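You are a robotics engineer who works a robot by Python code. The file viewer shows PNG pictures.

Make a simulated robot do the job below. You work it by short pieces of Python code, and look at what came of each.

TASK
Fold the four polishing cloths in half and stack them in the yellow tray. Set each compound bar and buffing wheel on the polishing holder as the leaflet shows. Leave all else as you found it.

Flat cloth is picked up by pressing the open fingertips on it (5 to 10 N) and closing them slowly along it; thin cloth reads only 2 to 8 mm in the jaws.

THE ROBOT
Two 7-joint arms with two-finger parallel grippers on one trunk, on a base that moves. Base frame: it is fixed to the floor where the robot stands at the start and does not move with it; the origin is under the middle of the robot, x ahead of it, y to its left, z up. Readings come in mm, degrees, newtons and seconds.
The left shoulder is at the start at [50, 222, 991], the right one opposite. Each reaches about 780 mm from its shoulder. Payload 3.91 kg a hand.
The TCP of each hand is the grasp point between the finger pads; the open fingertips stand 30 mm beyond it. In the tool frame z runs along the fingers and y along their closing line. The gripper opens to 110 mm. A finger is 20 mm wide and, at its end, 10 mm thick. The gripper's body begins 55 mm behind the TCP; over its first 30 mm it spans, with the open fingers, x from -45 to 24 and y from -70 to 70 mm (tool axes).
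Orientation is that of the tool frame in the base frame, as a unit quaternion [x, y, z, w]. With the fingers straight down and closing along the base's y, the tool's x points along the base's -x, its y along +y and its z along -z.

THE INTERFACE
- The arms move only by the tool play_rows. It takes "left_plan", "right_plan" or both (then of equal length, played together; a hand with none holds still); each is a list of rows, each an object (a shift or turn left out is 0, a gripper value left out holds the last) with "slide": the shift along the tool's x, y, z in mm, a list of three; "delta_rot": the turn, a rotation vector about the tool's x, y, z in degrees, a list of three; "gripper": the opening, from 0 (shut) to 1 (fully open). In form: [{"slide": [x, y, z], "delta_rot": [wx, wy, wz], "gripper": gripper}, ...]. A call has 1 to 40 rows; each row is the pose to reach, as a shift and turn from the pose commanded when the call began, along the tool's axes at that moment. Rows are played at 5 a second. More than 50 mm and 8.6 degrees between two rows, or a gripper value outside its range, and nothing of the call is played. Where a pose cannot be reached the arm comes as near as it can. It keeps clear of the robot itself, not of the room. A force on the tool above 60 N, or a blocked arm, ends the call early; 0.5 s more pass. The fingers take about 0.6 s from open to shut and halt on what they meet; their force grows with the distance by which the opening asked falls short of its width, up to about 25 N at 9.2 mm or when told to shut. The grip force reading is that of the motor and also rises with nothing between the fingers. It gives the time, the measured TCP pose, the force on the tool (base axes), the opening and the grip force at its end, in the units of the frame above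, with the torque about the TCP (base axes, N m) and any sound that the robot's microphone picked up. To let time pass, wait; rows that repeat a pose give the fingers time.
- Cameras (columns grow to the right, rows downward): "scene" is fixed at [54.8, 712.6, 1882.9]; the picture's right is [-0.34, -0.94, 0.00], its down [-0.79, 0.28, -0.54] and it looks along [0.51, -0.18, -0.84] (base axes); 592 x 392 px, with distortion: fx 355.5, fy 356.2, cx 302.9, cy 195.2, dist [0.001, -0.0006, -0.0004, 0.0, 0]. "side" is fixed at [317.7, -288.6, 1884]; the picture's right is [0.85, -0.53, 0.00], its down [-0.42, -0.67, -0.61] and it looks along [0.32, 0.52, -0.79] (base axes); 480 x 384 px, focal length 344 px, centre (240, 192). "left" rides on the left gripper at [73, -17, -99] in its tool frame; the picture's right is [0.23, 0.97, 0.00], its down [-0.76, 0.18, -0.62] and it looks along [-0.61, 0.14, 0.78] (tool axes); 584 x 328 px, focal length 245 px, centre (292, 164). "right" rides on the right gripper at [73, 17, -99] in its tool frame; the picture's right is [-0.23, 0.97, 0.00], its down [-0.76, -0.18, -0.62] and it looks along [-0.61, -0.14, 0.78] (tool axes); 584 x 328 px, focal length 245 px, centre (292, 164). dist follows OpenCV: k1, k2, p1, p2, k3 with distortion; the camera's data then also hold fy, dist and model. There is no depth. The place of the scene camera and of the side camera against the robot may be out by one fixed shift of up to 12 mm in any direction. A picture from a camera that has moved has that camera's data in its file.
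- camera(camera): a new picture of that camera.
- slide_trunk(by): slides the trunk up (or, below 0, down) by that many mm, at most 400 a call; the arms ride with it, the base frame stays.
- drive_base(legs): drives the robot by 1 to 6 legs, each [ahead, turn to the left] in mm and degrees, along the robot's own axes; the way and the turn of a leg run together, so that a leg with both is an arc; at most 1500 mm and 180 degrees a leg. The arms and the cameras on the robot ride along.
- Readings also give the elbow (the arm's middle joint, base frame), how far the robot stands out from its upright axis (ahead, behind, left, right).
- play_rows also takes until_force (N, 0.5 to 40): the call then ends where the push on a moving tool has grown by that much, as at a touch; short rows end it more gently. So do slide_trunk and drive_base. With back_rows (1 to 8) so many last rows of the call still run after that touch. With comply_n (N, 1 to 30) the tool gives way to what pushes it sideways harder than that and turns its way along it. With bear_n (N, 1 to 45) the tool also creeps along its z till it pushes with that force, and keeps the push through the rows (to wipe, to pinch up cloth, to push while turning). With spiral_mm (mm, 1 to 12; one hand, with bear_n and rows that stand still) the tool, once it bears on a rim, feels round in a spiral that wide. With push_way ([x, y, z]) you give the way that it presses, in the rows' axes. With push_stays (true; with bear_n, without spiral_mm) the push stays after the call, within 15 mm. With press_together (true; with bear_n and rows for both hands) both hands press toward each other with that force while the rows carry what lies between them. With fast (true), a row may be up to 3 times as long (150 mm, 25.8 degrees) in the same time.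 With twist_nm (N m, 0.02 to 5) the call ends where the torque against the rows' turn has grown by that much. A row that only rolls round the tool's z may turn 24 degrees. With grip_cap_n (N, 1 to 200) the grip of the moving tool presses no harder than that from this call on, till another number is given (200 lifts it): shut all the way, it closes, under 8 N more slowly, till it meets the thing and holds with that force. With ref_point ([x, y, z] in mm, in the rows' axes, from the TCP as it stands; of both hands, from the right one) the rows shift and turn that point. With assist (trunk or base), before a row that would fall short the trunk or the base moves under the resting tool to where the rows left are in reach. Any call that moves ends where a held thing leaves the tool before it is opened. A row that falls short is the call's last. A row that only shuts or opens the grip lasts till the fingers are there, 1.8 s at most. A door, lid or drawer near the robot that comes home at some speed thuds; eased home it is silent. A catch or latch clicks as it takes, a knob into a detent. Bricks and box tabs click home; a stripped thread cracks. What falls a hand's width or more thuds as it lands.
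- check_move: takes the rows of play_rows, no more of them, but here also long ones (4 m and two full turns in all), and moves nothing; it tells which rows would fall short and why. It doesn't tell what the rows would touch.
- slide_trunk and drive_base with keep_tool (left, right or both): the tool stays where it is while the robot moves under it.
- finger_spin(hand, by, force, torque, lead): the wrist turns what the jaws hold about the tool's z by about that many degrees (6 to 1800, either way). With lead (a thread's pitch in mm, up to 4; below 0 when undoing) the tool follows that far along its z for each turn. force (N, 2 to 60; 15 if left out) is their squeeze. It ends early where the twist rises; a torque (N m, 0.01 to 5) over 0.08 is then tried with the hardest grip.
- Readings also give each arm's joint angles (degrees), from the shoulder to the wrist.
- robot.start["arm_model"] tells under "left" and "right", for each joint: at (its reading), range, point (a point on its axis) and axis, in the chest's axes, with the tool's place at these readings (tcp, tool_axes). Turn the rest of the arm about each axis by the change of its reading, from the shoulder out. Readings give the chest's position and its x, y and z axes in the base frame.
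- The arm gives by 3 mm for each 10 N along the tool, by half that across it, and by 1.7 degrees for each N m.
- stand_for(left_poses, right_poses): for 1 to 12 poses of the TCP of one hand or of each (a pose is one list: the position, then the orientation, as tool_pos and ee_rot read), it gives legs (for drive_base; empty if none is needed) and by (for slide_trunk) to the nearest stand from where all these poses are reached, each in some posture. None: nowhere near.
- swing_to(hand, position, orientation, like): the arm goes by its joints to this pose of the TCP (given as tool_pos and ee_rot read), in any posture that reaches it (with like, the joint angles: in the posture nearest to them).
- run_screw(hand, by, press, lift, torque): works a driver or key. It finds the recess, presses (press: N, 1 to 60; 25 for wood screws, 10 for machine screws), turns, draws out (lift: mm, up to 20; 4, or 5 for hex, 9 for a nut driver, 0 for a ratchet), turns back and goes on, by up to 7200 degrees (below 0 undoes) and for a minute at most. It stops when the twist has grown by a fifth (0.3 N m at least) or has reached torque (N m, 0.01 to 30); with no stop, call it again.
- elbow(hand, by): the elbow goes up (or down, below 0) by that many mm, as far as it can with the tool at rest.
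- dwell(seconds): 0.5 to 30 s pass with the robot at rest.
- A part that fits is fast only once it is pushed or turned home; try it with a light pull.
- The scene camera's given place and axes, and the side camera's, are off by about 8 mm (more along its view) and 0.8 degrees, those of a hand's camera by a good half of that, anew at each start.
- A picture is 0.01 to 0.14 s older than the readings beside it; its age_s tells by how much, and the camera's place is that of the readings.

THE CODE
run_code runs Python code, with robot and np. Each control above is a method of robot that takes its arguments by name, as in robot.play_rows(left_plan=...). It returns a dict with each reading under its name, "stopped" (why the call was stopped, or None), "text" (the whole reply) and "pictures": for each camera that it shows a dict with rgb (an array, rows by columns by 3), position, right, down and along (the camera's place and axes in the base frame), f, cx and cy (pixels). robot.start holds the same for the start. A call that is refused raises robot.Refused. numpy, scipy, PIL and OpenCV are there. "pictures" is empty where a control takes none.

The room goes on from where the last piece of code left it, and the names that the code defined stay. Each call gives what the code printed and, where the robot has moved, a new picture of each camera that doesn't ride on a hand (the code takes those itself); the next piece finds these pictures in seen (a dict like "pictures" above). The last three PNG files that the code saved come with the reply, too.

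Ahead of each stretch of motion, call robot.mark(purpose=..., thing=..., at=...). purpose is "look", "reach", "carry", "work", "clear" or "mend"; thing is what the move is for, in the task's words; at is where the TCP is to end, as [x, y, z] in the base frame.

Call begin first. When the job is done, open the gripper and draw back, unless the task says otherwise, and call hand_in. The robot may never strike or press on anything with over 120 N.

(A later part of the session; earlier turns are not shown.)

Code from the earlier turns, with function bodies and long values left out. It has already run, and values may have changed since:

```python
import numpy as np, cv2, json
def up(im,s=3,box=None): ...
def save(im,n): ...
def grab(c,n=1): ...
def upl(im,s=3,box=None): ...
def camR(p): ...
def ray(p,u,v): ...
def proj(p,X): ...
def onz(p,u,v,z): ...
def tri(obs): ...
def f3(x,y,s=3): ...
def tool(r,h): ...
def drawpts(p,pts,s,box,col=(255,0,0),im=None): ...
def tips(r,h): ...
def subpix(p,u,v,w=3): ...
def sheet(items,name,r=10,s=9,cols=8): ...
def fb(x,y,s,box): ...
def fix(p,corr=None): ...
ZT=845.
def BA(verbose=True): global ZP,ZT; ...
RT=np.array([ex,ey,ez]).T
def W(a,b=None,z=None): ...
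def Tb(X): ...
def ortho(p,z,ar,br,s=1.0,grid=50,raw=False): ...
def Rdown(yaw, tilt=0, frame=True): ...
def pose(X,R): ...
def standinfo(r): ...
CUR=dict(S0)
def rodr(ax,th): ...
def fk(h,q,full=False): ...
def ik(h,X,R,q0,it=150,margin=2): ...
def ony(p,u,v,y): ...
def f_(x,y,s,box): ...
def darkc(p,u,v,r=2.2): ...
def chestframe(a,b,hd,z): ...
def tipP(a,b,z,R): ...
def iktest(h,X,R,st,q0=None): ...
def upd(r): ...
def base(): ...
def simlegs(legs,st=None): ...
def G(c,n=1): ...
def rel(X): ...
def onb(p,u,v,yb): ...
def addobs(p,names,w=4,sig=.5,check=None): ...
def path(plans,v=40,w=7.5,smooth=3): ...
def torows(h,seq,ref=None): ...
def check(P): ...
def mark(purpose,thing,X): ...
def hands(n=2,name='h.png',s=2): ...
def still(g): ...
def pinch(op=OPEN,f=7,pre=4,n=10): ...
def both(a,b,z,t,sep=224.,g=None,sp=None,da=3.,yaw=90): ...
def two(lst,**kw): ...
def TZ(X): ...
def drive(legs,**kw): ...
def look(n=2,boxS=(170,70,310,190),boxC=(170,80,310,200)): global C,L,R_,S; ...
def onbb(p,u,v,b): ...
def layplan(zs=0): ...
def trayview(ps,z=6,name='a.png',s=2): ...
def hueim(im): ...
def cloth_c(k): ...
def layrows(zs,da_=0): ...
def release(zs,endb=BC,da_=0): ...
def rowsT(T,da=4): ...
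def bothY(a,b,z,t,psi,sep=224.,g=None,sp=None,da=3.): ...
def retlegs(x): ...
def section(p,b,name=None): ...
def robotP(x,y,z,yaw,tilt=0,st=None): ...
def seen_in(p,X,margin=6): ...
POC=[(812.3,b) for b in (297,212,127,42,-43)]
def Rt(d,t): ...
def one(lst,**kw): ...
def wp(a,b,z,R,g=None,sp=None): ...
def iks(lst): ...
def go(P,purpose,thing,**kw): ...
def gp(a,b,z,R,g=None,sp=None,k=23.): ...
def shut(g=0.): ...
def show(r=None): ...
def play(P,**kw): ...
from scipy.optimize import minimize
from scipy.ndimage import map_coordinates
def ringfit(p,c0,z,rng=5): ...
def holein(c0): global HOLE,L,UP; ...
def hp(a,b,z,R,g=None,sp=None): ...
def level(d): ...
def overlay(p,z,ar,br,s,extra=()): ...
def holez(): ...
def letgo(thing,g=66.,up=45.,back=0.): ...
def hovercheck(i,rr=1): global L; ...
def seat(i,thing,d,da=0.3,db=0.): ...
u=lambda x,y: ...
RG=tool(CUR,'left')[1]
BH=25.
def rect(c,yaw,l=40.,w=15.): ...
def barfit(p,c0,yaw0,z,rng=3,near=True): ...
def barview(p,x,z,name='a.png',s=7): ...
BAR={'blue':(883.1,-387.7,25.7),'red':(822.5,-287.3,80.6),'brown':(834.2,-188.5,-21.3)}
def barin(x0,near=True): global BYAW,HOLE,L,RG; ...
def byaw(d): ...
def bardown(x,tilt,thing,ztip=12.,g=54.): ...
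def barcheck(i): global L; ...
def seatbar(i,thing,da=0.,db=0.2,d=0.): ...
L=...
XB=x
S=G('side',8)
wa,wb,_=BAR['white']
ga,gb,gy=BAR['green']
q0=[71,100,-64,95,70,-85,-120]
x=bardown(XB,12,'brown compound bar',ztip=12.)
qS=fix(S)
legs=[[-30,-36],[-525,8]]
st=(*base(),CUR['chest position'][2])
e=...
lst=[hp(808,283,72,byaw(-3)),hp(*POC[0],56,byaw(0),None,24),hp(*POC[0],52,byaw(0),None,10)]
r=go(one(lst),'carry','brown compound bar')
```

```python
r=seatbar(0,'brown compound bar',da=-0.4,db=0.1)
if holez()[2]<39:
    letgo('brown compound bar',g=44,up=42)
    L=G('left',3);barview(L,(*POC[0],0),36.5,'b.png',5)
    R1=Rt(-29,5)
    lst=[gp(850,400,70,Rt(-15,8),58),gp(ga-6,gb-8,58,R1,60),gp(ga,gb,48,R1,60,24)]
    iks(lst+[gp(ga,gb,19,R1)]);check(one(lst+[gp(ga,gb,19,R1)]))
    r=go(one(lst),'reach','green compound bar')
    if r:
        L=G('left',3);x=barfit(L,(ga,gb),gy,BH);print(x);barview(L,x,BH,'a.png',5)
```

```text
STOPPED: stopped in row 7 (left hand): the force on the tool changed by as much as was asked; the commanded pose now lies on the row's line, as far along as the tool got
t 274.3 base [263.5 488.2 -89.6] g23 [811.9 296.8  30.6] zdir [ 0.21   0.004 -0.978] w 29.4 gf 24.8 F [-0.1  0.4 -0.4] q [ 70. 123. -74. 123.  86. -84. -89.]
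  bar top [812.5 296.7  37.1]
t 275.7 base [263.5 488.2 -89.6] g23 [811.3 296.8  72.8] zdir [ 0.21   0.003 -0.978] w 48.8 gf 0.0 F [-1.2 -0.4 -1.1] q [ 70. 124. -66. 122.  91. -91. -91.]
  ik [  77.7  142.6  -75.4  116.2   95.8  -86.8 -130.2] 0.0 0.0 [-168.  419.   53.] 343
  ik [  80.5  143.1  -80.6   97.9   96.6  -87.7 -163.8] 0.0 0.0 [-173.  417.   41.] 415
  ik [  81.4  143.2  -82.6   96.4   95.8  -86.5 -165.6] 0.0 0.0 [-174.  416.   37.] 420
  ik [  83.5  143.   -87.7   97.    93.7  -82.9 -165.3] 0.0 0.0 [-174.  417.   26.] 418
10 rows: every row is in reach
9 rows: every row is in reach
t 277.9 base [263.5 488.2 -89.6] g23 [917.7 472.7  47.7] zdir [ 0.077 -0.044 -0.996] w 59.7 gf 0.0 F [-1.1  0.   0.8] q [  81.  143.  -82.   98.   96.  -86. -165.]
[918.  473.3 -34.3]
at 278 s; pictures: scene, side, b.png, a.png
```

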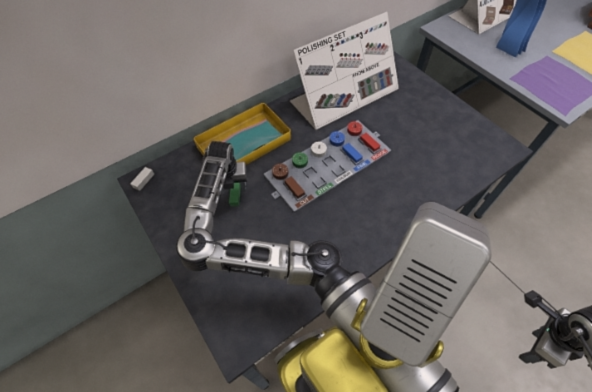

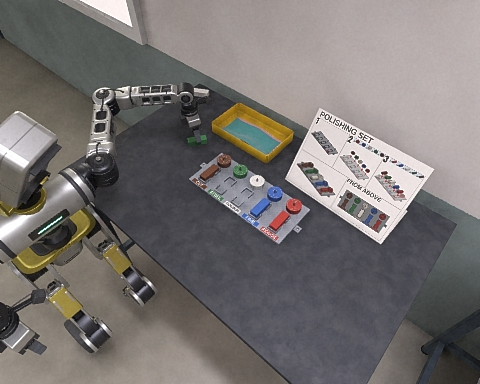

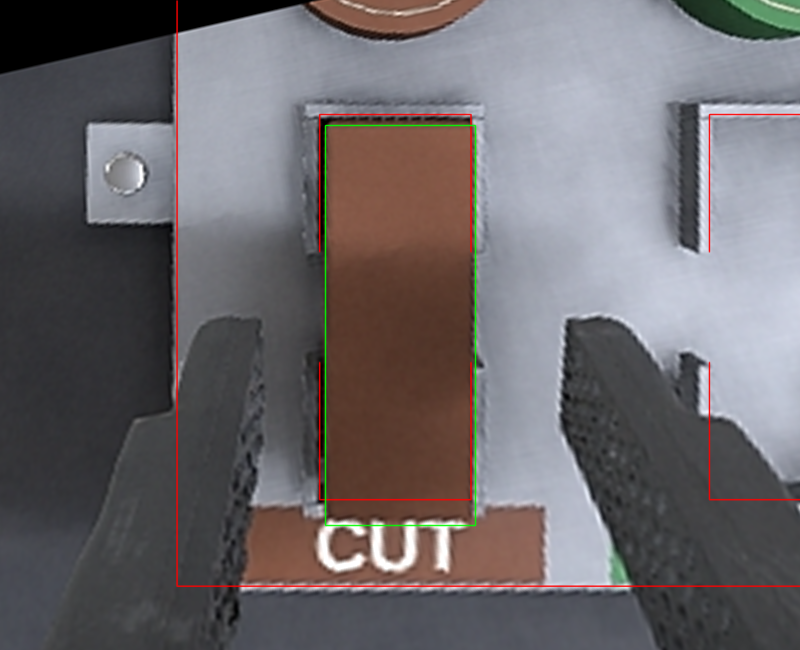

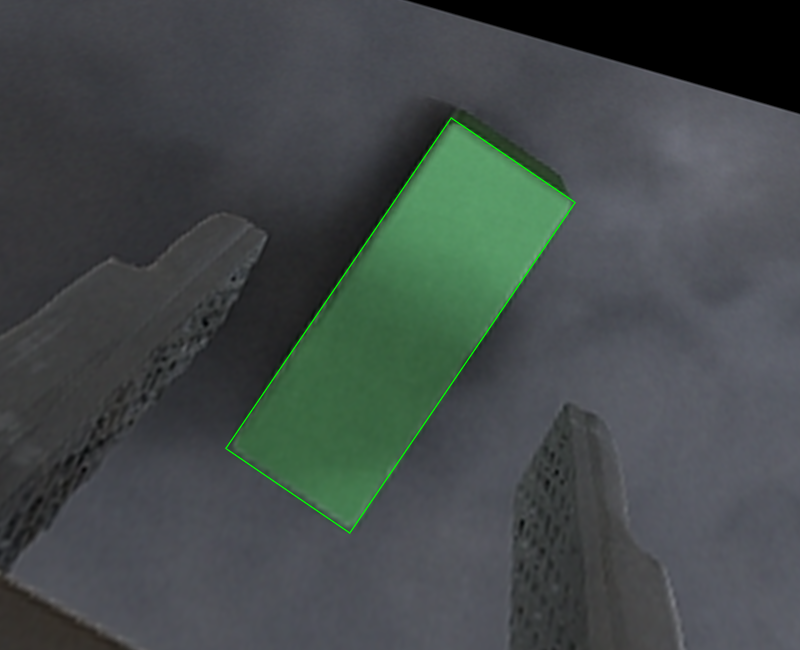

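```python
x=bardown((x[0],x[1],-31.),5,'green compound bar',ztip=12.3);barview(L,x,BH,'b.png',5)
if 27<CUR['left_width']<31 and abs(x[2]+31)<1.2:
    lst=[hp(x[0]-4,x[1]-5,60,RG,None,26),hp(865,385,84,byaw(-18)),hp(814,228,76,byaw(-2)),hp(*POC[1],56,byaw(0),None,26),hp(*POC[1],52,byaw(0),None,10)]
    iks(lst+[hp(*POC[1],36,byaw(0))])
    r=go(one(lst),'carry','green compound bar')
    if r: barcheck(1)
```

```text
4 rows: every row is in reach
t 279.2 base [263.5 488.2 -89.6] g23 [918.  473.1  18.7] zdir [ 0.077 -0.043 -0.996] w 53.8 gf 0.1 F [-0.1  0.   0.2] q [  83.  143.  -88.   98.   94.  -82. -166.]
  grip 29.7 25.1 F [-0.2  0.2  0.6]
  bar [917.9 473.  -32.3] in tool [ 0.5  0.2 16.6] hand yaw -210.8 roll -0.15 tip z 11.603283566154346
at 280 s; pictures: scene, side, b.png
```

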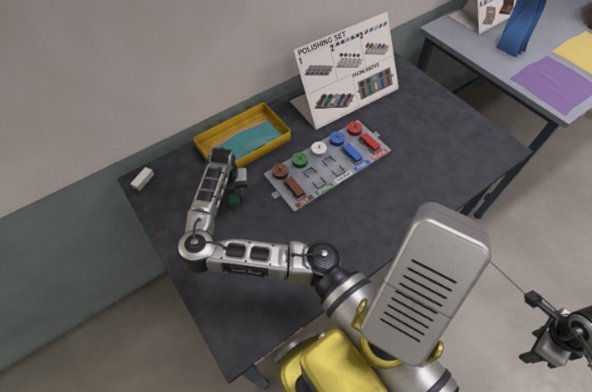

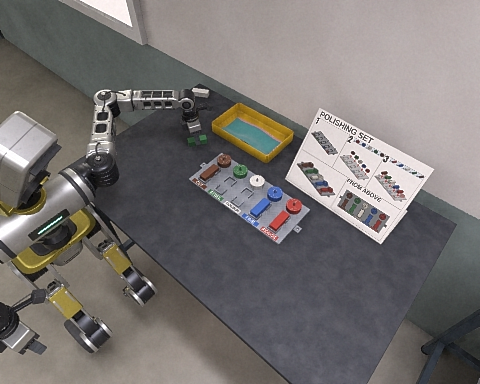

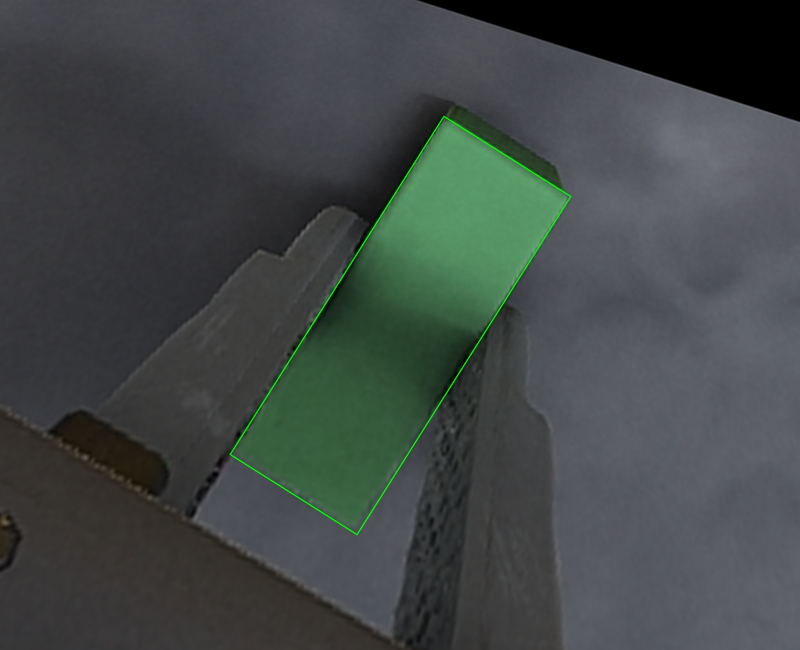

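```python
BYAW=-31.3
lst=[hp(x[0]-4,x[1]-5,60,RG,None,26),hp(865,385,84,byaw(-18)),hp(814,228,76,byaw(-2)),hp(*POC[1],56,byaw(0),None,26),hp(*POC[1],52,byaw(0),None,10)]
iks(lst+[hp(*POC[1],36,byaw(0))])
r=go(one(lst),'carry','green compound bar')
if r:
    X,yw=barcheck(1);print('by cam',barfit(L,X[:2],yw,X[2],1.5))
```

```text
ik [  80.4  143.3  -81.5   97.4   96.6  -86.8 -166.4] 0.0 0.0 [-173.  416.   41.] 416
  ik [  75.1  137.3  -73.1  109.1   98.8  -89.2 -134.2] 0.1 0.0 [-147.  438.   59.] 372
  ik [ 65.3 109.9 -59.9 106.9  94.7 -93.9 -92.7] 0.0 0.0 [-23. 508.  45.] 381
  ik [ 64.  106.7 -61.6 105.6  92.8 -91.5 -89.2] 0.0 0.0 [ -8. 512.  39.] 386
  ik [ 63.8 106.8 -62.2 105.7  92.7 -90.7 -89.2] 0.0 0.0 [ -8. 512.  39.] 385
  ik [ 63.  106.9 -64.6 106.1  92.  -87.6 -88.9] 0.0 0.0 [ -8. 512.  39.] 384
13 rows: every row is in reach
t 283.0 base [263.5 488.2 -89.6] g23 [812.3 211.8  46.7] zdir [ 0.082  0.006 -0.997] w 29.4 gf 23.3 F [-1.3  0.6 -2. ] q [ 66. 105. -63. 106.  92. -92. -89.]
  bar by arm [812.3 211.5  53.1] yaw -0.12 up [ 0.007 -0.003  1.   ]
by cam [812.4 212.3  -0.9]
at 283 s; pictures: scene, side, a.png
```

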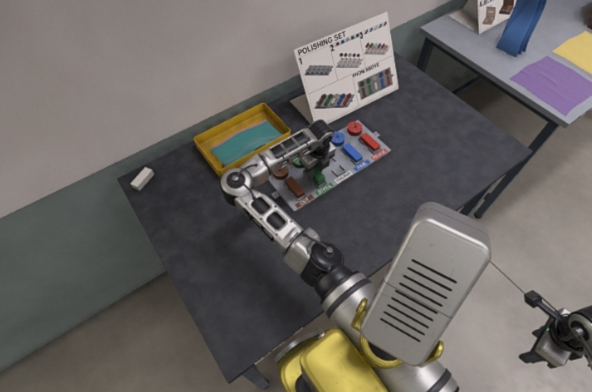

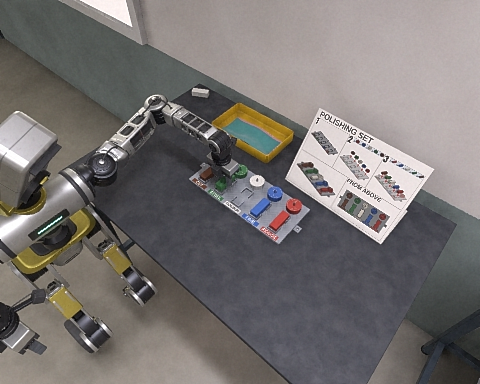

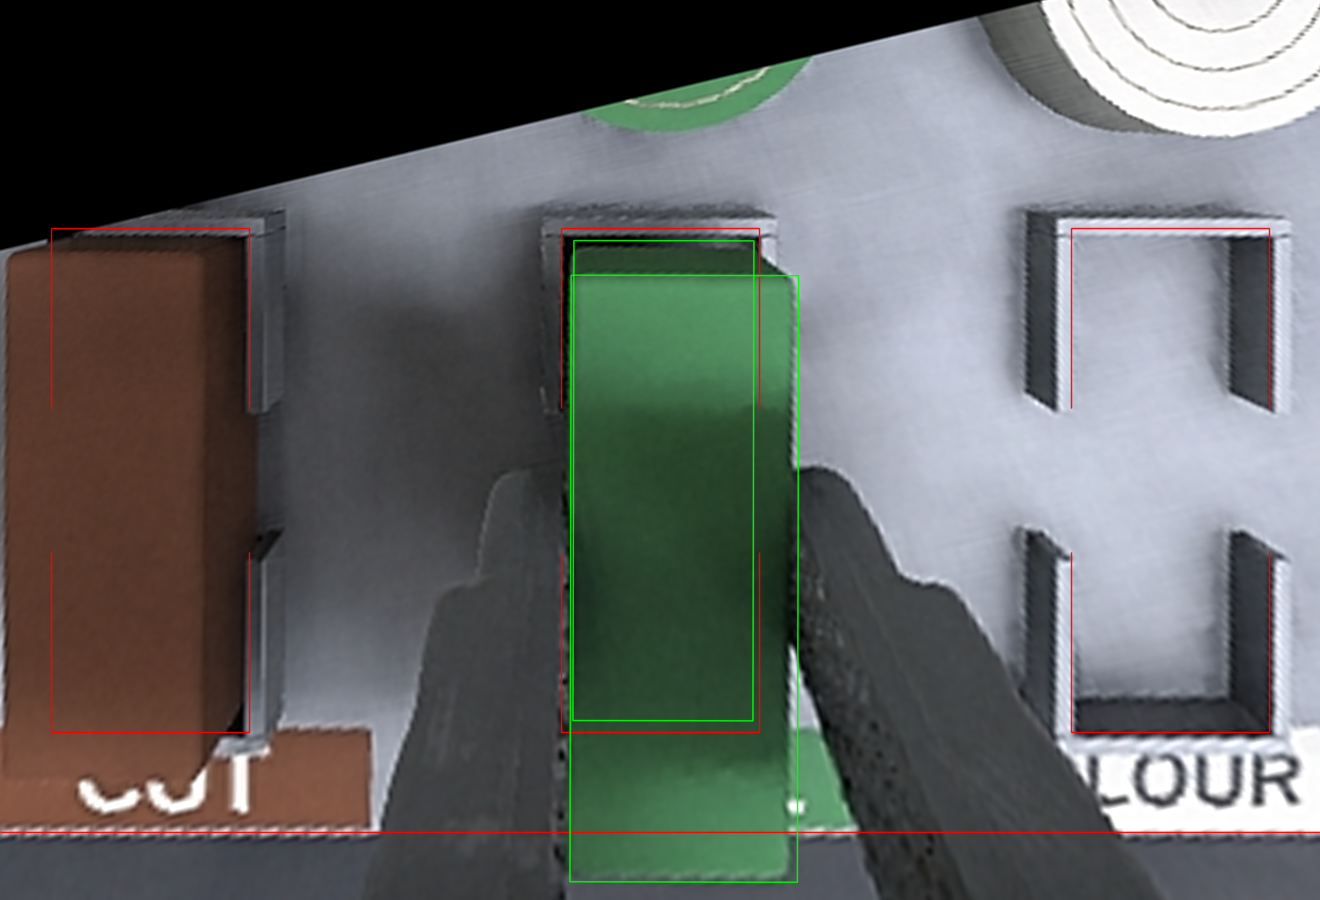

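```python
r=seatbar(1,'green compound bar',da=-0.8,db=-0.5,d=0.5)
if holez()[2]<39:
    letgo('green compound bar',g=44,up=44)
    L=G('left',3);barview(L,(*POC[1],0),36.5,'b.png',5)
    # plan for the white bar
    wa,wb,wy=BAR['white'];TW=46;R1=Rt(wy+90,TW)
    lst=[gp(900,400,84,Rt(12,16),70),gp(1040,600,84,Rt(24,34),95),gp(wa-18,wb-10,66,R1,104),gp(wa-10,wb-5.5,52,R1,104,24)]
    iks(lst+[gp(wa+2,wb+1,18,R1,104,k=30)]);check(one(lst+[gp(wa+2,wb+1,18,R1,104,k=30)]))
```

```text
STOPPED: stopped in row 7 (left hand): the force on the tool changed by as much as was asked; the commanded pose now lies on the row's line, as far along as the tool got
t 285.0 base [263.5 488.2 -89.6] g23 [812.2 212.1  30.8] zdir [ 0.089  0.001 -0.996] w 29.4 gf 23.6 F [ 0.5 -0.1 -0.1] q [ 64. 106. -65. 106.  92. -88. -88.]
  bar top [812.1 211.9  37.2]
t 286.5 base [263.5 488.2 -89.6] g23 [811.9 212.4  74.7] zdir [ 0.089  0.001 -0.996] w 48.5 gf 0.0 F [ 0.6 -0.1 -0.2] q [ 66. 105. -58. 105.  93. -97. -88.]
  ik [  71.1  138.2  -72.7  110.2   89.1  -85.3 -103.7] 0.0 0.0 [-146.  435.   74.] 368
  ik [  93.4  144.2  -80.    84.2   59.1  -80.6 -127.6] 0.0 0.0 [-180.  412.  -10.] 461
  ik [  96.9  130.1  -84.3   44.8   51.8  -56.4 -140.5] 0.1 0.0 [-125.  463.  -19.] 557
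  ik [  98.8  127.4  -85.8   38.6   52.3  -53.4 -143.2] 0.0 0.0 [-113.  471.  -24.] 566
  ik [ 103.7  124.   -89.5   30.3   52.5  -48.5 -146.5] 0.1 0.0 [-96. 480. -35.] 576
19 rows: every row is in reach
at 286 s; pictures: scene, side, b.png
```

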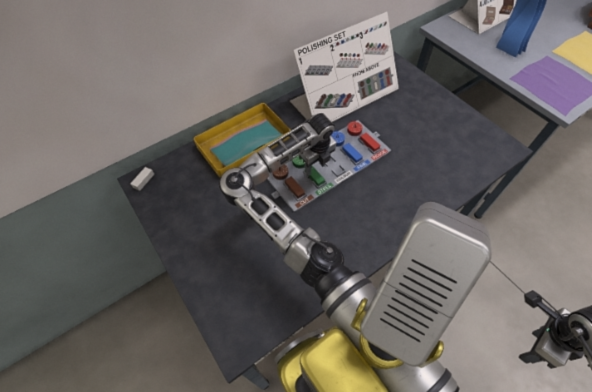

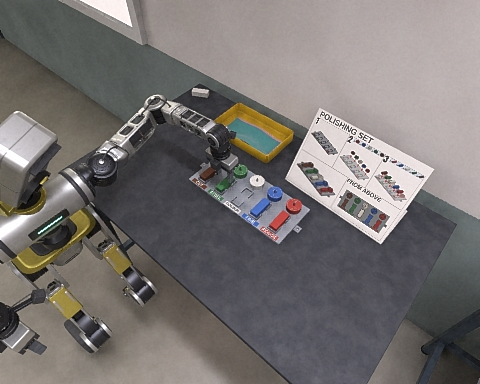

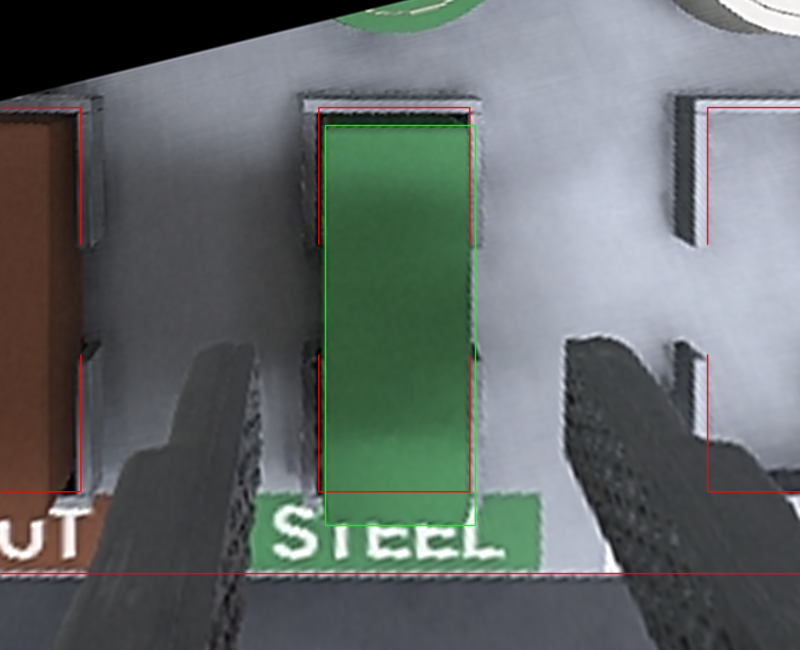

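```python
def wide(TW,mid):
    R1=Rt(wy+90,TW)
    l=[gp(900,400,84,Rt(12,16),70),gp(1040,600,84,Rt(24,34),95),gp(wa-18,wb-10,66,R1,104),gp(wa+2,wb+1,18,R1,104,k=30),gp(wa-10,wb-5,60,R1,0,k=30)]+mid(TW)+[gp(*POC[2],48,Rt(-90,TW),0,k=30),gp(*POC[2],29,Rt(-90,TW),0,k=30)]
    return {'left':[e[:3] for e in l]},l
mid=lambda TW:[gp(1060,560,100,Rt(5,TW),0,k=30),gp(950,380,100,Rt(-30,TW),0,k=30),gp(860,220,90,Rt(-62,TW),0,k=30),gp(820,145,75,Rt(-83,TW),0,k=30)]
for TW in (45,49,53):
    P,l=wide(TW,mid);print('tilt',TW);check(P);iks(l)
```

```text
tilt 45
11 rows: left hand would fall short: row 9, 10, 11 (row 9: joint 7 at its end (1 is at the shoulder); short by 16.0 mm and 5.0 degrees; another posture of the arm reaches the last pose; with assist the robot looks for a place from which the rows are in reach)
  ik [  71.1  138.2  -72.7  110.2   89.1  -85.3 -103.7] 0.0 0.0 [-146.  435.   74.] 368
  ik [  93.4  144.2  -80.    84.2   59.1  -80.6 -127.6] 0.0 0.0 [-180.  412.  -10.] 461
  ik [  96.5  129.3  -83.7   43.2   52.9  -57.  -141.9] 0.1 0.0 [-122.  465.  -17.] 559
  ik [ 103.4  122.6  -88.7   27.5   53.9  -48.9 -148.7] 0.1 0.0 [-90. 484. -33.] 578
  ik [  96.2  128.   -83.7   40.2   53.9  -55.9 -143.4] 0.0 0.0 [-117.  469.  -16.] 564
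  ik [ 113.1  145.   -75.2   92.4   46.   -79.2 -149.3] 0.0 0.0 [-166.  409.  -86.] 434
  ik [ 135.1  144.6  -81.8  118.9   52.8  -93.3 -165.3] 0.2 0.0 [-115.  411. -162.] 332
  ik [ 138.1  134.9  -98.9  123.3   65.   -85.4 -170. ] 0.0 0.0 [ -79.  447. -148.] 314
  ik [  67.7  123.7  -75.8  118.8   90.   -35.4 -170. ] 5.6 3.4 [-86. 481.  61.] 333
  ik [  52.6  120.6  -72.2  117.6   88.1  -22.8 -170. ] 12.8 6.2 [-54. 488.  87.] 338
  ik [  46.2  120.2  -72.3  116.8   87.9  -16.3 -170. ] 11.4 5.5 [-42. 489.  97.] 341
tilt 49
11 rows: left hand would fall short: row 9, 10, 11 (row 9: joint 7 at its end (1 is at the shoulder); short by 16.0 mm and 5.0 degrees; another posture of the arm reaches the last pose; with assist the robot looks for a place from which the rows are in reach)
  ik [  71.1  138.2  -72.7  110.2   89.1  -85.3 -103.7] 0.0 0.0 [-146.  435.   74.] 368
  ik [  93.4  144.2  -80.    84.2   59.1  -80.6 -127.6] 0.0 0.0 [-180.  412.  -10.] 461
  ik [  97.8  132.2  -86.2   49.    48.2  -54.7 -136.3] 0.0 0.0 [-133.  456.  -24.] 549
  ik [ 104.3  127.   -91.9   36.3   48.6  -46.9 -140.6] 0.0 0.0 [-108.  472.  -41.] 569
  ik [  97.7  131.2  -86.4   46.8   49.   -53.7 -137.3] 0.1 0.0 [-130.  459.  -23.] 553
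  ik [ 125.5  144.9  -74.1   95.6   35.9  -81.9 -155.4] 0.0 0.0 [-142.  409. -131.] 423
  ik [ 144.6  145.   -82.9  120.4   47.   -96.3 -170. ] 4.2 1.2 [ -87.  409. -188.] 326
  ik [ 134.6  137.7  -98.3  125.1   65.   -78.4 -170. ] 0.0 0.0 [ -96.  437. -147.] 305
  ik [  63.   126.   -76.7  120.    90.   -25.7 -170. ] 5.3 3.2 [-90. 474.  76.] 327
  ik [  49.   122.4  -73.9  118.3   87.6  -13.4 -170. ] 11.9 5.8 [-55. 484.  98.] 335
  ik [  41.2  121.7  -73.1  117.1   87.9   -6.4 -170. ] 10.4 5.0 [-38. 486. 109.] 340
tilt 53
11 rows: left hand would fall short: row 7, 8, 9, 10, 11 (row 7: joint 1, 2 at its end (1 is at the shoulder); short by 11.0 mm and 2.0 degrees; another posture of the arm reaches the last pose; with assist the robot looks for a place from which the rows are in reach)
  ik [  71.1  138.2  -72.7  110.2   89.1  -85.3 -103.7] 0.0 0.0 [-146.  435.   74.] 368
  ik [  93.4  144.2  -80.    84.2   59.1  -80.6 -127.6] 0.0 0.0 [-180.  412.  -10.] 461
  ik [  99.   134.5  -88.5   53.8   42.8  -52.5 -130.7] 0.1 0.0 [-142.  449.  -30.] 540
  ik [ 105.1  130.1  -94.5   42.3   42.5  -44.8 -133.1] 0.2 0.0 [-120.  463.  -48.] 561
  ik [  99.   133.7  -88.8   51.8   43.5  -51.5 -131.4] 0.1 0.0 [-139.  451.  -29.] 544
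  ik [ 137.3  144.9  -73.5   98.4   27.1  -82.7 -162.5] 0.0 0.0 [-112.  409. -167.] 413
  ik [ 146.3  145.   -83.4  121.    45.2  -95.6 -170. ] 11.9 3.3 [ -81.  409. -192.] 323
  ik [ 131.2  140.6  -98.2  126.7   64.8  -71.1 -170. ] 0.0 0.0 [-112.  426. -145.] 299
  ik [  58.   127.9  -77.8  120.9   90.   -15.5 -170. ] 4.7 2.9 [-90. 469.  92.] 324
  ik [  10.2  132.2  -63.4  113.3   68.4   23.2 -138.1] 0.1 0.0 [ 26. 455. 186.] 355
  ik [  12.2  128.4  -64.8  112.7   70.    21.2 -142.7] 0.0 0.0 [ 22. 467. 169.] 358
at 286 s; pictures: scene, side
```

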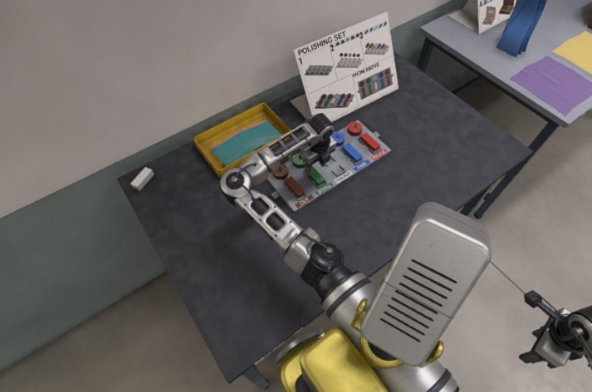

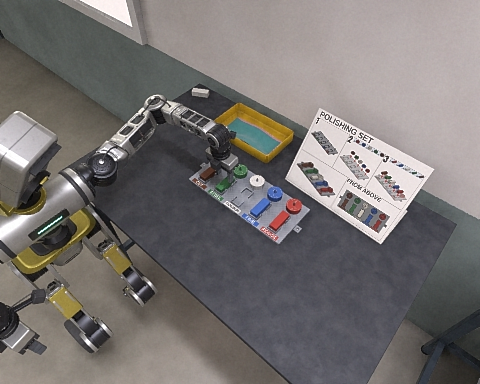

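```python
st=(*base(),CUR['chest position'][2]);cc,Rc=chestframe(*st)
def jpath(qa,qb,n=10):
    for s in np.linspace(0,1,n+1):
        q=np.array(qa)*(1-s)+np.array(qb)*s;p,R,pts,_=fk('left',q,True);X=cc+Rc@p;R=Rc@R
        if s==0:X0=X;X1=cc+Rc@fk('left',np.array(qb,float),True)[0]
        d=(X1-X0)/np.linalg.norm(X1-X0);off=np.linalg.norm((X-X0)-d*((X-X0)@d))
        print(round(s,1),'tip',TZ(X+30*R[:,2]).round(),'z',Tb(R[:,2]).round(2),'y',Tb(R[:,1]).round(2),'wrist',TZ(cc+Rc@pts[5]).round(),'elbow',TZ(cc+Rc@pts[3]).round(),'off',round(off))
TW=45;R1=Rt(wy+90,TW)
e=gp(wa-20,wb-12,90,R1,k=30);qa=iktest('left',e[0],e[1],st,[88,125,-90,40,65,-52,-142]);print(*qa)
e=gp(POC[2][0],POC[2][1]+10,95,Rt(-90,TW),k=30);qb=iktest('left',e[0],e[1],st,[68,118,-72,115,-78,36,-12]);print(*qb)
jpath(qa[0],qb[0])
e=gp(*POC[2],29,Rt(-90,TW),k=30);print(*iktest('left',e[0],e[1],st,qb[0]))
print('flip before the pick')
e=gp(wa-20,wb-12,90,R1,k=30);qc=iktest('left',e[0],e[1],st,[88,125,-90,40,-115,52,38]);print(*qc)
jpath(CUR['left_joint angles'],qc[0])
```

```text
[  84.2  131.5  -86.4   47.1   64.9  -55.9 -137.6] 0.1 0.0 [-131.  458.   20.] 553
[ 69.3 122.3 -72.8 112.2 -70.2  41.2 -14. ] 0.0 0.0 [-82. 484.  56.] 360
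0.0 tip [1146.  689.   90.] z [ 0.6  0.3 -0.7] y [ 0.5 -0.9  0. ] wrist [1009.  615.  246.] elbow [721. 623. 234.] off 0
0.1 tip [1186.  643.  142.] z [ 0.8  0.3 -0.5] y [ 0.4 -0.9  0.1] wrist [1009.  573.  252.] elbow [724. 618. 239.] off 70
0.2 tip [1210.  571.  193.] z [ 0.9  0.2 -0.3] y [ 0.2 -1.   0.1] wrist [1003.  531.  257.] elbow [727. 614. 243.] off 139
0.3 tip [1211.  481.  237.] z [ 1.  -0.1 -0.1] y [-0.  -1.   0.1] wrist [993. 491. 260.] elbow [730. 609. 247.] off 196
0.4 tip [1186.  382.  265.] z [ 0.9 -0.3  0. ] y [-0.3 -0.9  0.1] wrist [978. 452. 263.] elbow [732. 604. 251.] off 231
0.5 tip [1136.  287.  273.] z [ 0.8 -0.6  0. ] y [-0.6 -0.8  0.1] wrist [958. 416. 264.] elbow [735. 599. 255.] off 240
0.6 tip [1068.  208.  260.] z [ 0.6 -0.8 -0. ] y [-0.8 -0.6  0. ] wrist [935. 384. 263.] elbow [737. 594. 259.] off 220
0.7 tip [991. 153. 230.] z [ 0.4 -0.9 -0.1] y [-0.9 -0.4  0. ] wrist [908. 354. 261.] elbow [740. 589. 262.] off 177
0.8 tip [916. 125. 187.] z [ 0.2 -0.9 -0.3] y [-1.  -0.2  0. ] wrist [878. 329. 259.] elbow [742. 584. 265.] off 119
0.9 tip [855. 122. 139.] z [ 0.  -0.8 -0.5] y [-1.  -0.1  0. ] wrist [846. 309. 255.] elbow [745. 579. 268.] off 56
1.0 tip [812. 137.  95.] z [-0.  -0.7 -0.7] y [-1. -0.  0.] wrist [812. 293. 251.] elbow [747. 573. 270.] off 0
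[ 67.8 118.2 -83.6 111.3 -74.4  29.6 -14.5] 0.0 0.0 [-63. 494.  49.] 363
flip before the pick
[  84.2  131.5  -86.4   47.1 -115.1   55.9   42.4] 0.1 0.0 [-131.  458.   20.] 553
0.0 tip [809. 208.  68.] z [ 0.1 -0.  -1. ] y [ 0. -1.  0.] wrist [789. 208. 287.] elbow [777. 494. 249.] off 0
0.1 tip [928. 183.  98.] z [ 0.5 -0.2 -0.9] y [ 0.3 -0.9  0.3] wrist [828. 226. 289.] elbow [774. 507. 251.] off 103
0.2 tip [1033.  189.  161.] z [ 0.8 -0.3 -0.6] y [ 0.3 -0.7  0.7] wrist [865. 250. 290.] elbow [771. 521. 253.] off 191
0.3 tip [1103.  212.  237.] z [ 0.9 -0.3 -0.2] y [ 0.1 -0.5  0.8] wrist [901. 281. 290.] elbow [766. 534. 253.] off 258
0.4 tip [1137.  237.  301.] z [ 0.9 -0.4  0.1] y [-0.2 -0.4  0.9] wrist [932. 317. 288.] elbow [762. 547. 253.] off 301
0.5 tip [1149.  256.  330.] z [ 0.9 -0.5  0.2] y [-0.4 -0.4  0.8] wrist [960. 359. 285.] elbow [756. 561. 252.] off 317
0.6 tip [1159.  278.  315.] z [ 0.8 -0.6  0.2] y [-0.5 -0.5  0.7] wrist [982. 404. 281.] elbow [750. 574. 250.] off 304
0.7 tip [1175.  323.  262.] z [ 0.8 -0.6 -0.1] y [-0.5 -0.7  0.6] wrist [999. 454. 275.] elbow [744. 586. 247.] off 264
0.8 tip [1191.  408.  190.] z [ 0.8 -0.5 -0.3] y [-0.3 -0.8  0.5] wrist [1009.  506.  267.] elbow [737. 599. 244.] off 200
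0.9 tip [1187.  537.  125.] z [ 0.8 -0.1 -0.6] y [ 0.1 -1.   0.3] wrist [1013.  560.  257.] elbow [729. 611. 239.] off 113
1.0 tip [1146.  689.   90.] z [ 0.6  0.3 -0.7] y [ 0.5 -0.9  0. ] wrist [1009.  615.  246.] elbow [721. 623. 234.] off 0
at 286 s; pictures: none, as the robot has not moved
```

```python
TW=46;R1=Rt(wy+90,TW)
car=[gp(wa-12,wb-8,62,R1,0,30,k=30),gp(1120,560,96,Rt(8,TW),0,k=30),gp(1050,380,98,Rt(-18,TW),0,k=30),gp(965,255,96,Rt(-42,TW),0,k=30)]
q=[90,125,-95,35,65,-48,-142]
for e in car:
    rr=iktest('left',e[0],e[1],st,q);q=rr[0];print(*rr)
e=gp(POC[2][0],POC[2][1]+6,75,Rt(-90,TW),k=30);qb=iktest('left',e[0],e[1],st,[62,120,-72,114,-72,32,-14]);print(*qb)
jpath(q,qb[0])
```

```text
[  87.1  129.7  -92.3   43.9   65.   -50.9 -136.7] 0.1 0.0 [-125.  464.    8.] 558
[  81.9  138.5  -85.9   75.2   65.9  -53.9 -135.5] 0.0 0.0 [-158.  434.   31.] 488
[  81.4  136.5  -82.8   97.8   66.9  -53.3 -136.8] 0.0 0.0 [-150.  441.   33.] 415
[  81.8  131.3  -81.1  109.3   71.7  -50.4 -145.2] 0.0 0.0 [-129.  459.   29.] 371
[ 63.8 122.3 -74.4 112.5 -67.7  33.5 -16.7] 0.0 0.0 [-76. 484.  68.] 359
0.0 tip [965. 255.  96.] z [ 0.5 -0.5 -0.7] y [-0.7 -0.7 -0. ] wrist [847. 361. 249.] elbow [722. 621. 243.] off 0
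0.1 tip [988. 234. 133.] z [ 0.7 -0.5 -0.5] y [-0.6 -0.8  0. ] wrist [844. 353. 249.] elbow [724. 616. 248.] off 42
0.2 tip [994. 208. 170.] z [ 0.7 -0.6 -0.3] y [-0.7 -0.8  0. ] wrist [841. 346. 248.] elbow [727. 611. 253.] off 81
0.3 tip [982. 178. 202.] z [ 0.7 -0.7 -0.2] y [-0.7 -0.7  0. ] wrist [838. 339. 247.] elbow [730. 606. 258.] off 113
0.4 tip [956. 149. 222.] z [ 0.6 -0.8 -0.1] y [-0.8 -0.6  0. ] wrist [835. 331. 245.] elbow [733. 601. 262.] off 134
0.5 tip [921. 124. 227.] z [ 0.4 -0.9 -0.1] y [-0.9 -0.4  0. ] wrist [831. 324. 243.] elbow [735. 596. 266.] off 140
0.6 tip [882. 106. 216.] z [ 0.2 -1.  -0.1] y [-1.  -0.2  0. ] wrist [828. 317. 241.] elbow [738. 590. 270.] off 131
0.7 tip [847.  97. 191.] z [ 0.1 -1.  -0.2] y [-1.  -0.1  0. ] wrist [824. 311. 238.] elbow [740. 585. 273.] off 109
0.8 tip [821.  99. 155.] z [ 0.  -0.9 -0.4] y [-1. -0.  0.] wrist [820. 304. 235.] elbow [743. 579. 277.] off 76
0.9 tip [809. 112. 114.] z [-0.  -0.8 -0.5] y [-1.  0.  0.] wrist [816. 297. 232.] elbow [745. 573. 279.] off 37
1.0 tip [812. 133.  75.] z [ 0.  -0.7 -0.7] y [-1. -0.  0.] wrist [812. 291. 228.] elbow [747. 567. 282.] off 0
at 286 s; pictures: none, as the robot has not moved
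```

```python
def barfit4(p,c0,yaw0,z,rng=4,ends=True):
    q=fix(p);g=p['rgb'].astype(float);segs=[]
    for sg in(1,-1):
        if ends: segs.append((np.c_[np.full(25,40.*sg),np.linspace(-12,12,25)],np.array([sg,0.])))
        for lo,hi in((-35,-5),(5,35)): segs.append((np.c_[np.linspace(lo,hi,31),np.full(31,15.*sg)],np.array([0.,sg])))
    def samp(P2,x):
        t=np.radians(x[2]);M=np.array([[np.cos(t),-np.sin(t)],[np.sin(t),np.cos(t)]]);X=P2@M.T+x[:2]
        uv=proj(q,np.c_[X,np.full(len(X),ZT+z)]@RT.T);return np.stack([map_coordinates(g[...,k],[uv[:,1],uv[:,0]],order=1,mode='nearest') for k in range(3)],-1)
    def f(x): return -sum(np.linalg.norm((samp(P2-.8*n,x)-samp(P2+.8*n,x)).mean(0))**1.3 for P2,n in segs)
    x0=np.array([c0[0],c0[1],yaw0],float)
    best=min(((f(x0+[i,j,k]),i,j,k) for i in np.arange(-rng,rng+.1,.75) for j in np.arange(-rng,rng+.1,.75) for k in(-1.2,0,1.2)))
    x1=x0+best[1:]
    return minimize(f,x1,method='Nelder-Mead',options=dict(initial_simplex=x1+np.vstack([np.zeros(3),np.eye(3)*.4]),xatol=.02,fatol=1e-3)).x
lst=[gp(915,385,86,Rt(10,15),68),gp(1065,570,88,Rt(20,32),92),gp(wa-20,wb-13,68,R1,104),gp(wa-12,wb-6.5,52,R1,104,24)]
iks(lst)
r=go(one(lst),'reach','white compound bar')
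if r:
    L=G('left',3);x=barfit4(L,(wa,wb),wy,BH);print(x,CUR['left_elbow']);barview(L,x,BH,'a.png',6);save(upl(L['rgb'],2),'c.png')
```

```text
ik [  70.3  134.3  -71.6  105.1   89.9  -85.8 -106.9] 0.1 0.0 [-131.  448.   72.] 388
  ik [  75.7  139.2  -84.    76.5   76.4  -68.3 -127.6] 0.1 0.0 [-155.  432.   54.] 485
  ik [  84.   130.8  -94.3   46.5   67.8  -49.9 -134.1] 0.1 0.0 [-129.  461.   17.] 554
  ik [  87.4  128.   -96.7   40.2   68.7  -47.5 -137.6] 0.0 0.0 [-117.  469.    5.] 564
19 rows: every row is in reach
t 290.7 base [263.5 488.2 -89.6] g23 [1152.3  696.1   51.3] zdir [ 0.631  0.343 -0.696] w 104.6 gf 0.1 F [-0.8 -0.3  1.7] q [  86.  129.  -97.   44.   68.  -48. -135.]
[1166.8  702.5  -61.8] [518.0, 805.0, 1072.0]
at 291 s; pictures: scene, side, a.png, c.png
```

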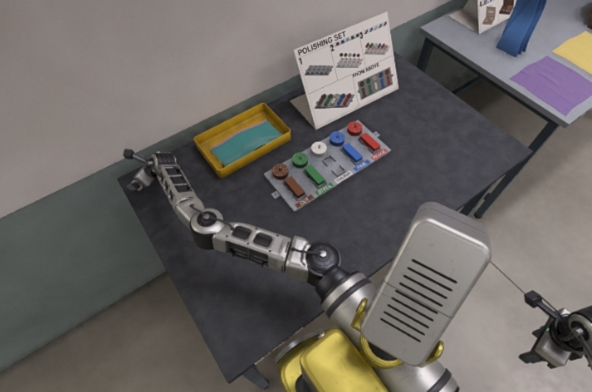

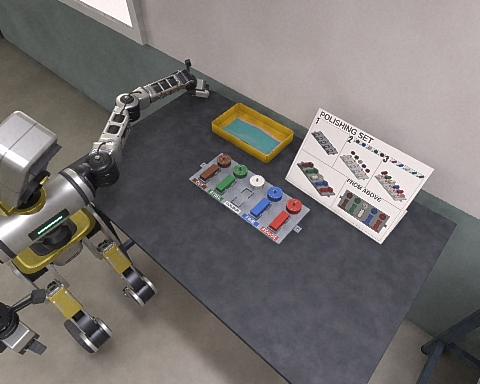

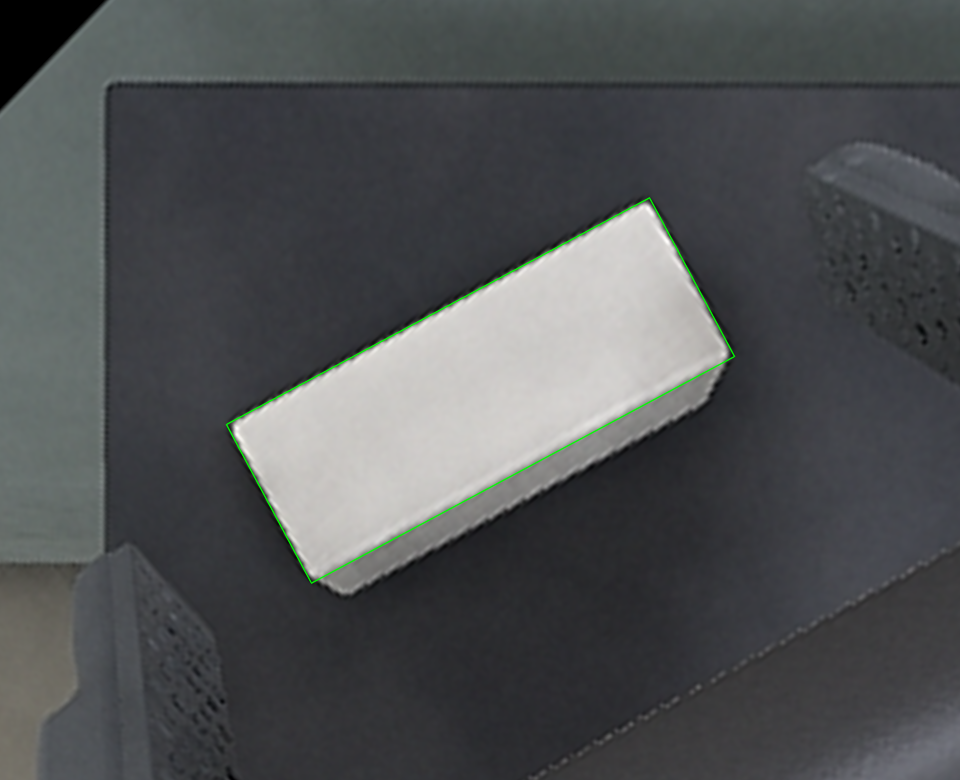

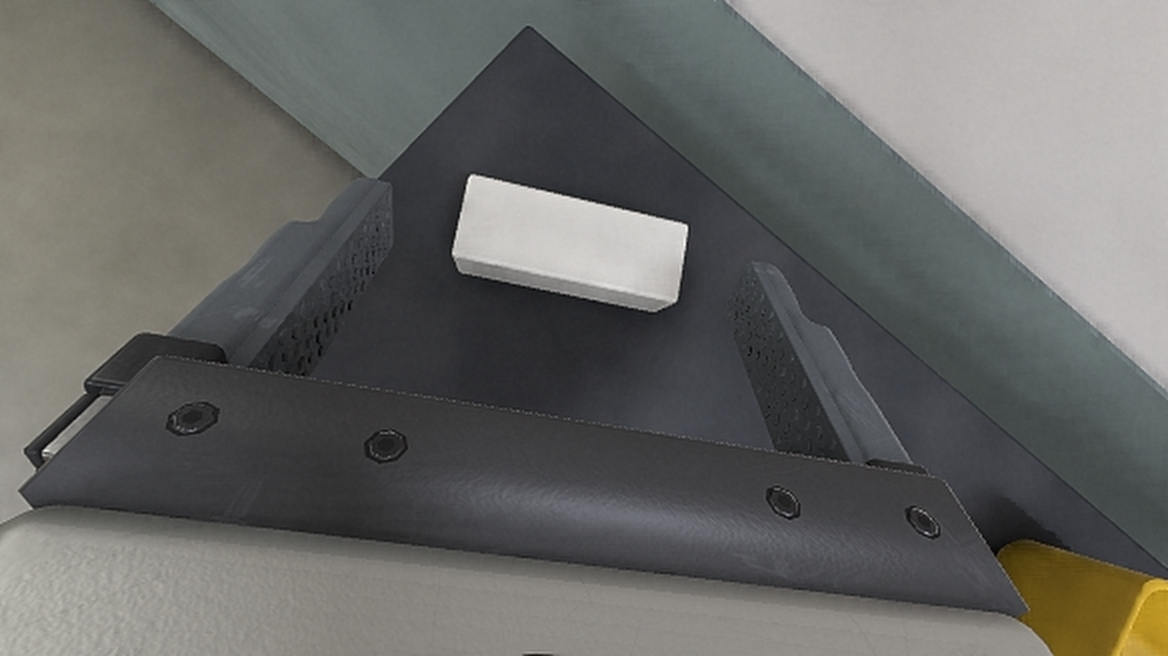

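```python
R1=Rt(x[2]+90,TW);e=np.array([np.cos(np.radians(x[2]+90)),np.sin(np.radians(x[2]+90))])*6
lst=[gp(x[0]+e[0],x[1]+e[1],18.6,R1,100,16,k=30)];iks(lst)
r=go(one(lst,smooth=2),'reach','white compound bar')
if r and not r['stopped']:
    t,R=tool(CUR,'left');print('tip',TZ(t+30*R[:,2]))
    shut();L=G('left',3);x=barfit4(L,x[:2],x[2],BH,2,ends=False);print(x);barview(L,x,BH,'a.png',6);save(upl(L['rgb'],2),'c.png')
    t,R=tool(CUR,'left');print('tip',TZ(t+30*R[:,2]),Tb(R[:,1]*100))
```

```text
ik [  95.6  121.3 -101.5   25.2   71.9  -42.9 -147.3] 0.2 0.0 [-87. 487. -17.] 580
5 rows: every row is in reach
t 292.2 base [263.5 488.2 -89.6] g23 [1167.4  702.7   23.4] zdir [ 0.633  0.339 -0.696] w 101.6 gf 0.0 F [-0.3  0.4  0. ] q [  94.  123. -102.   30.   70.  -44. -144.]
tip [1171.8  705.1   18.5]
  grip 79.2 25.0 F [-0.7  0.8  0.1]
[1167.2  702.6  -61.7]
tip [1171.8  704.9   18.3] [ 47.2 -88.2  -0.1]
at 293 s; pictures: scene, side, a.png, c.png
```

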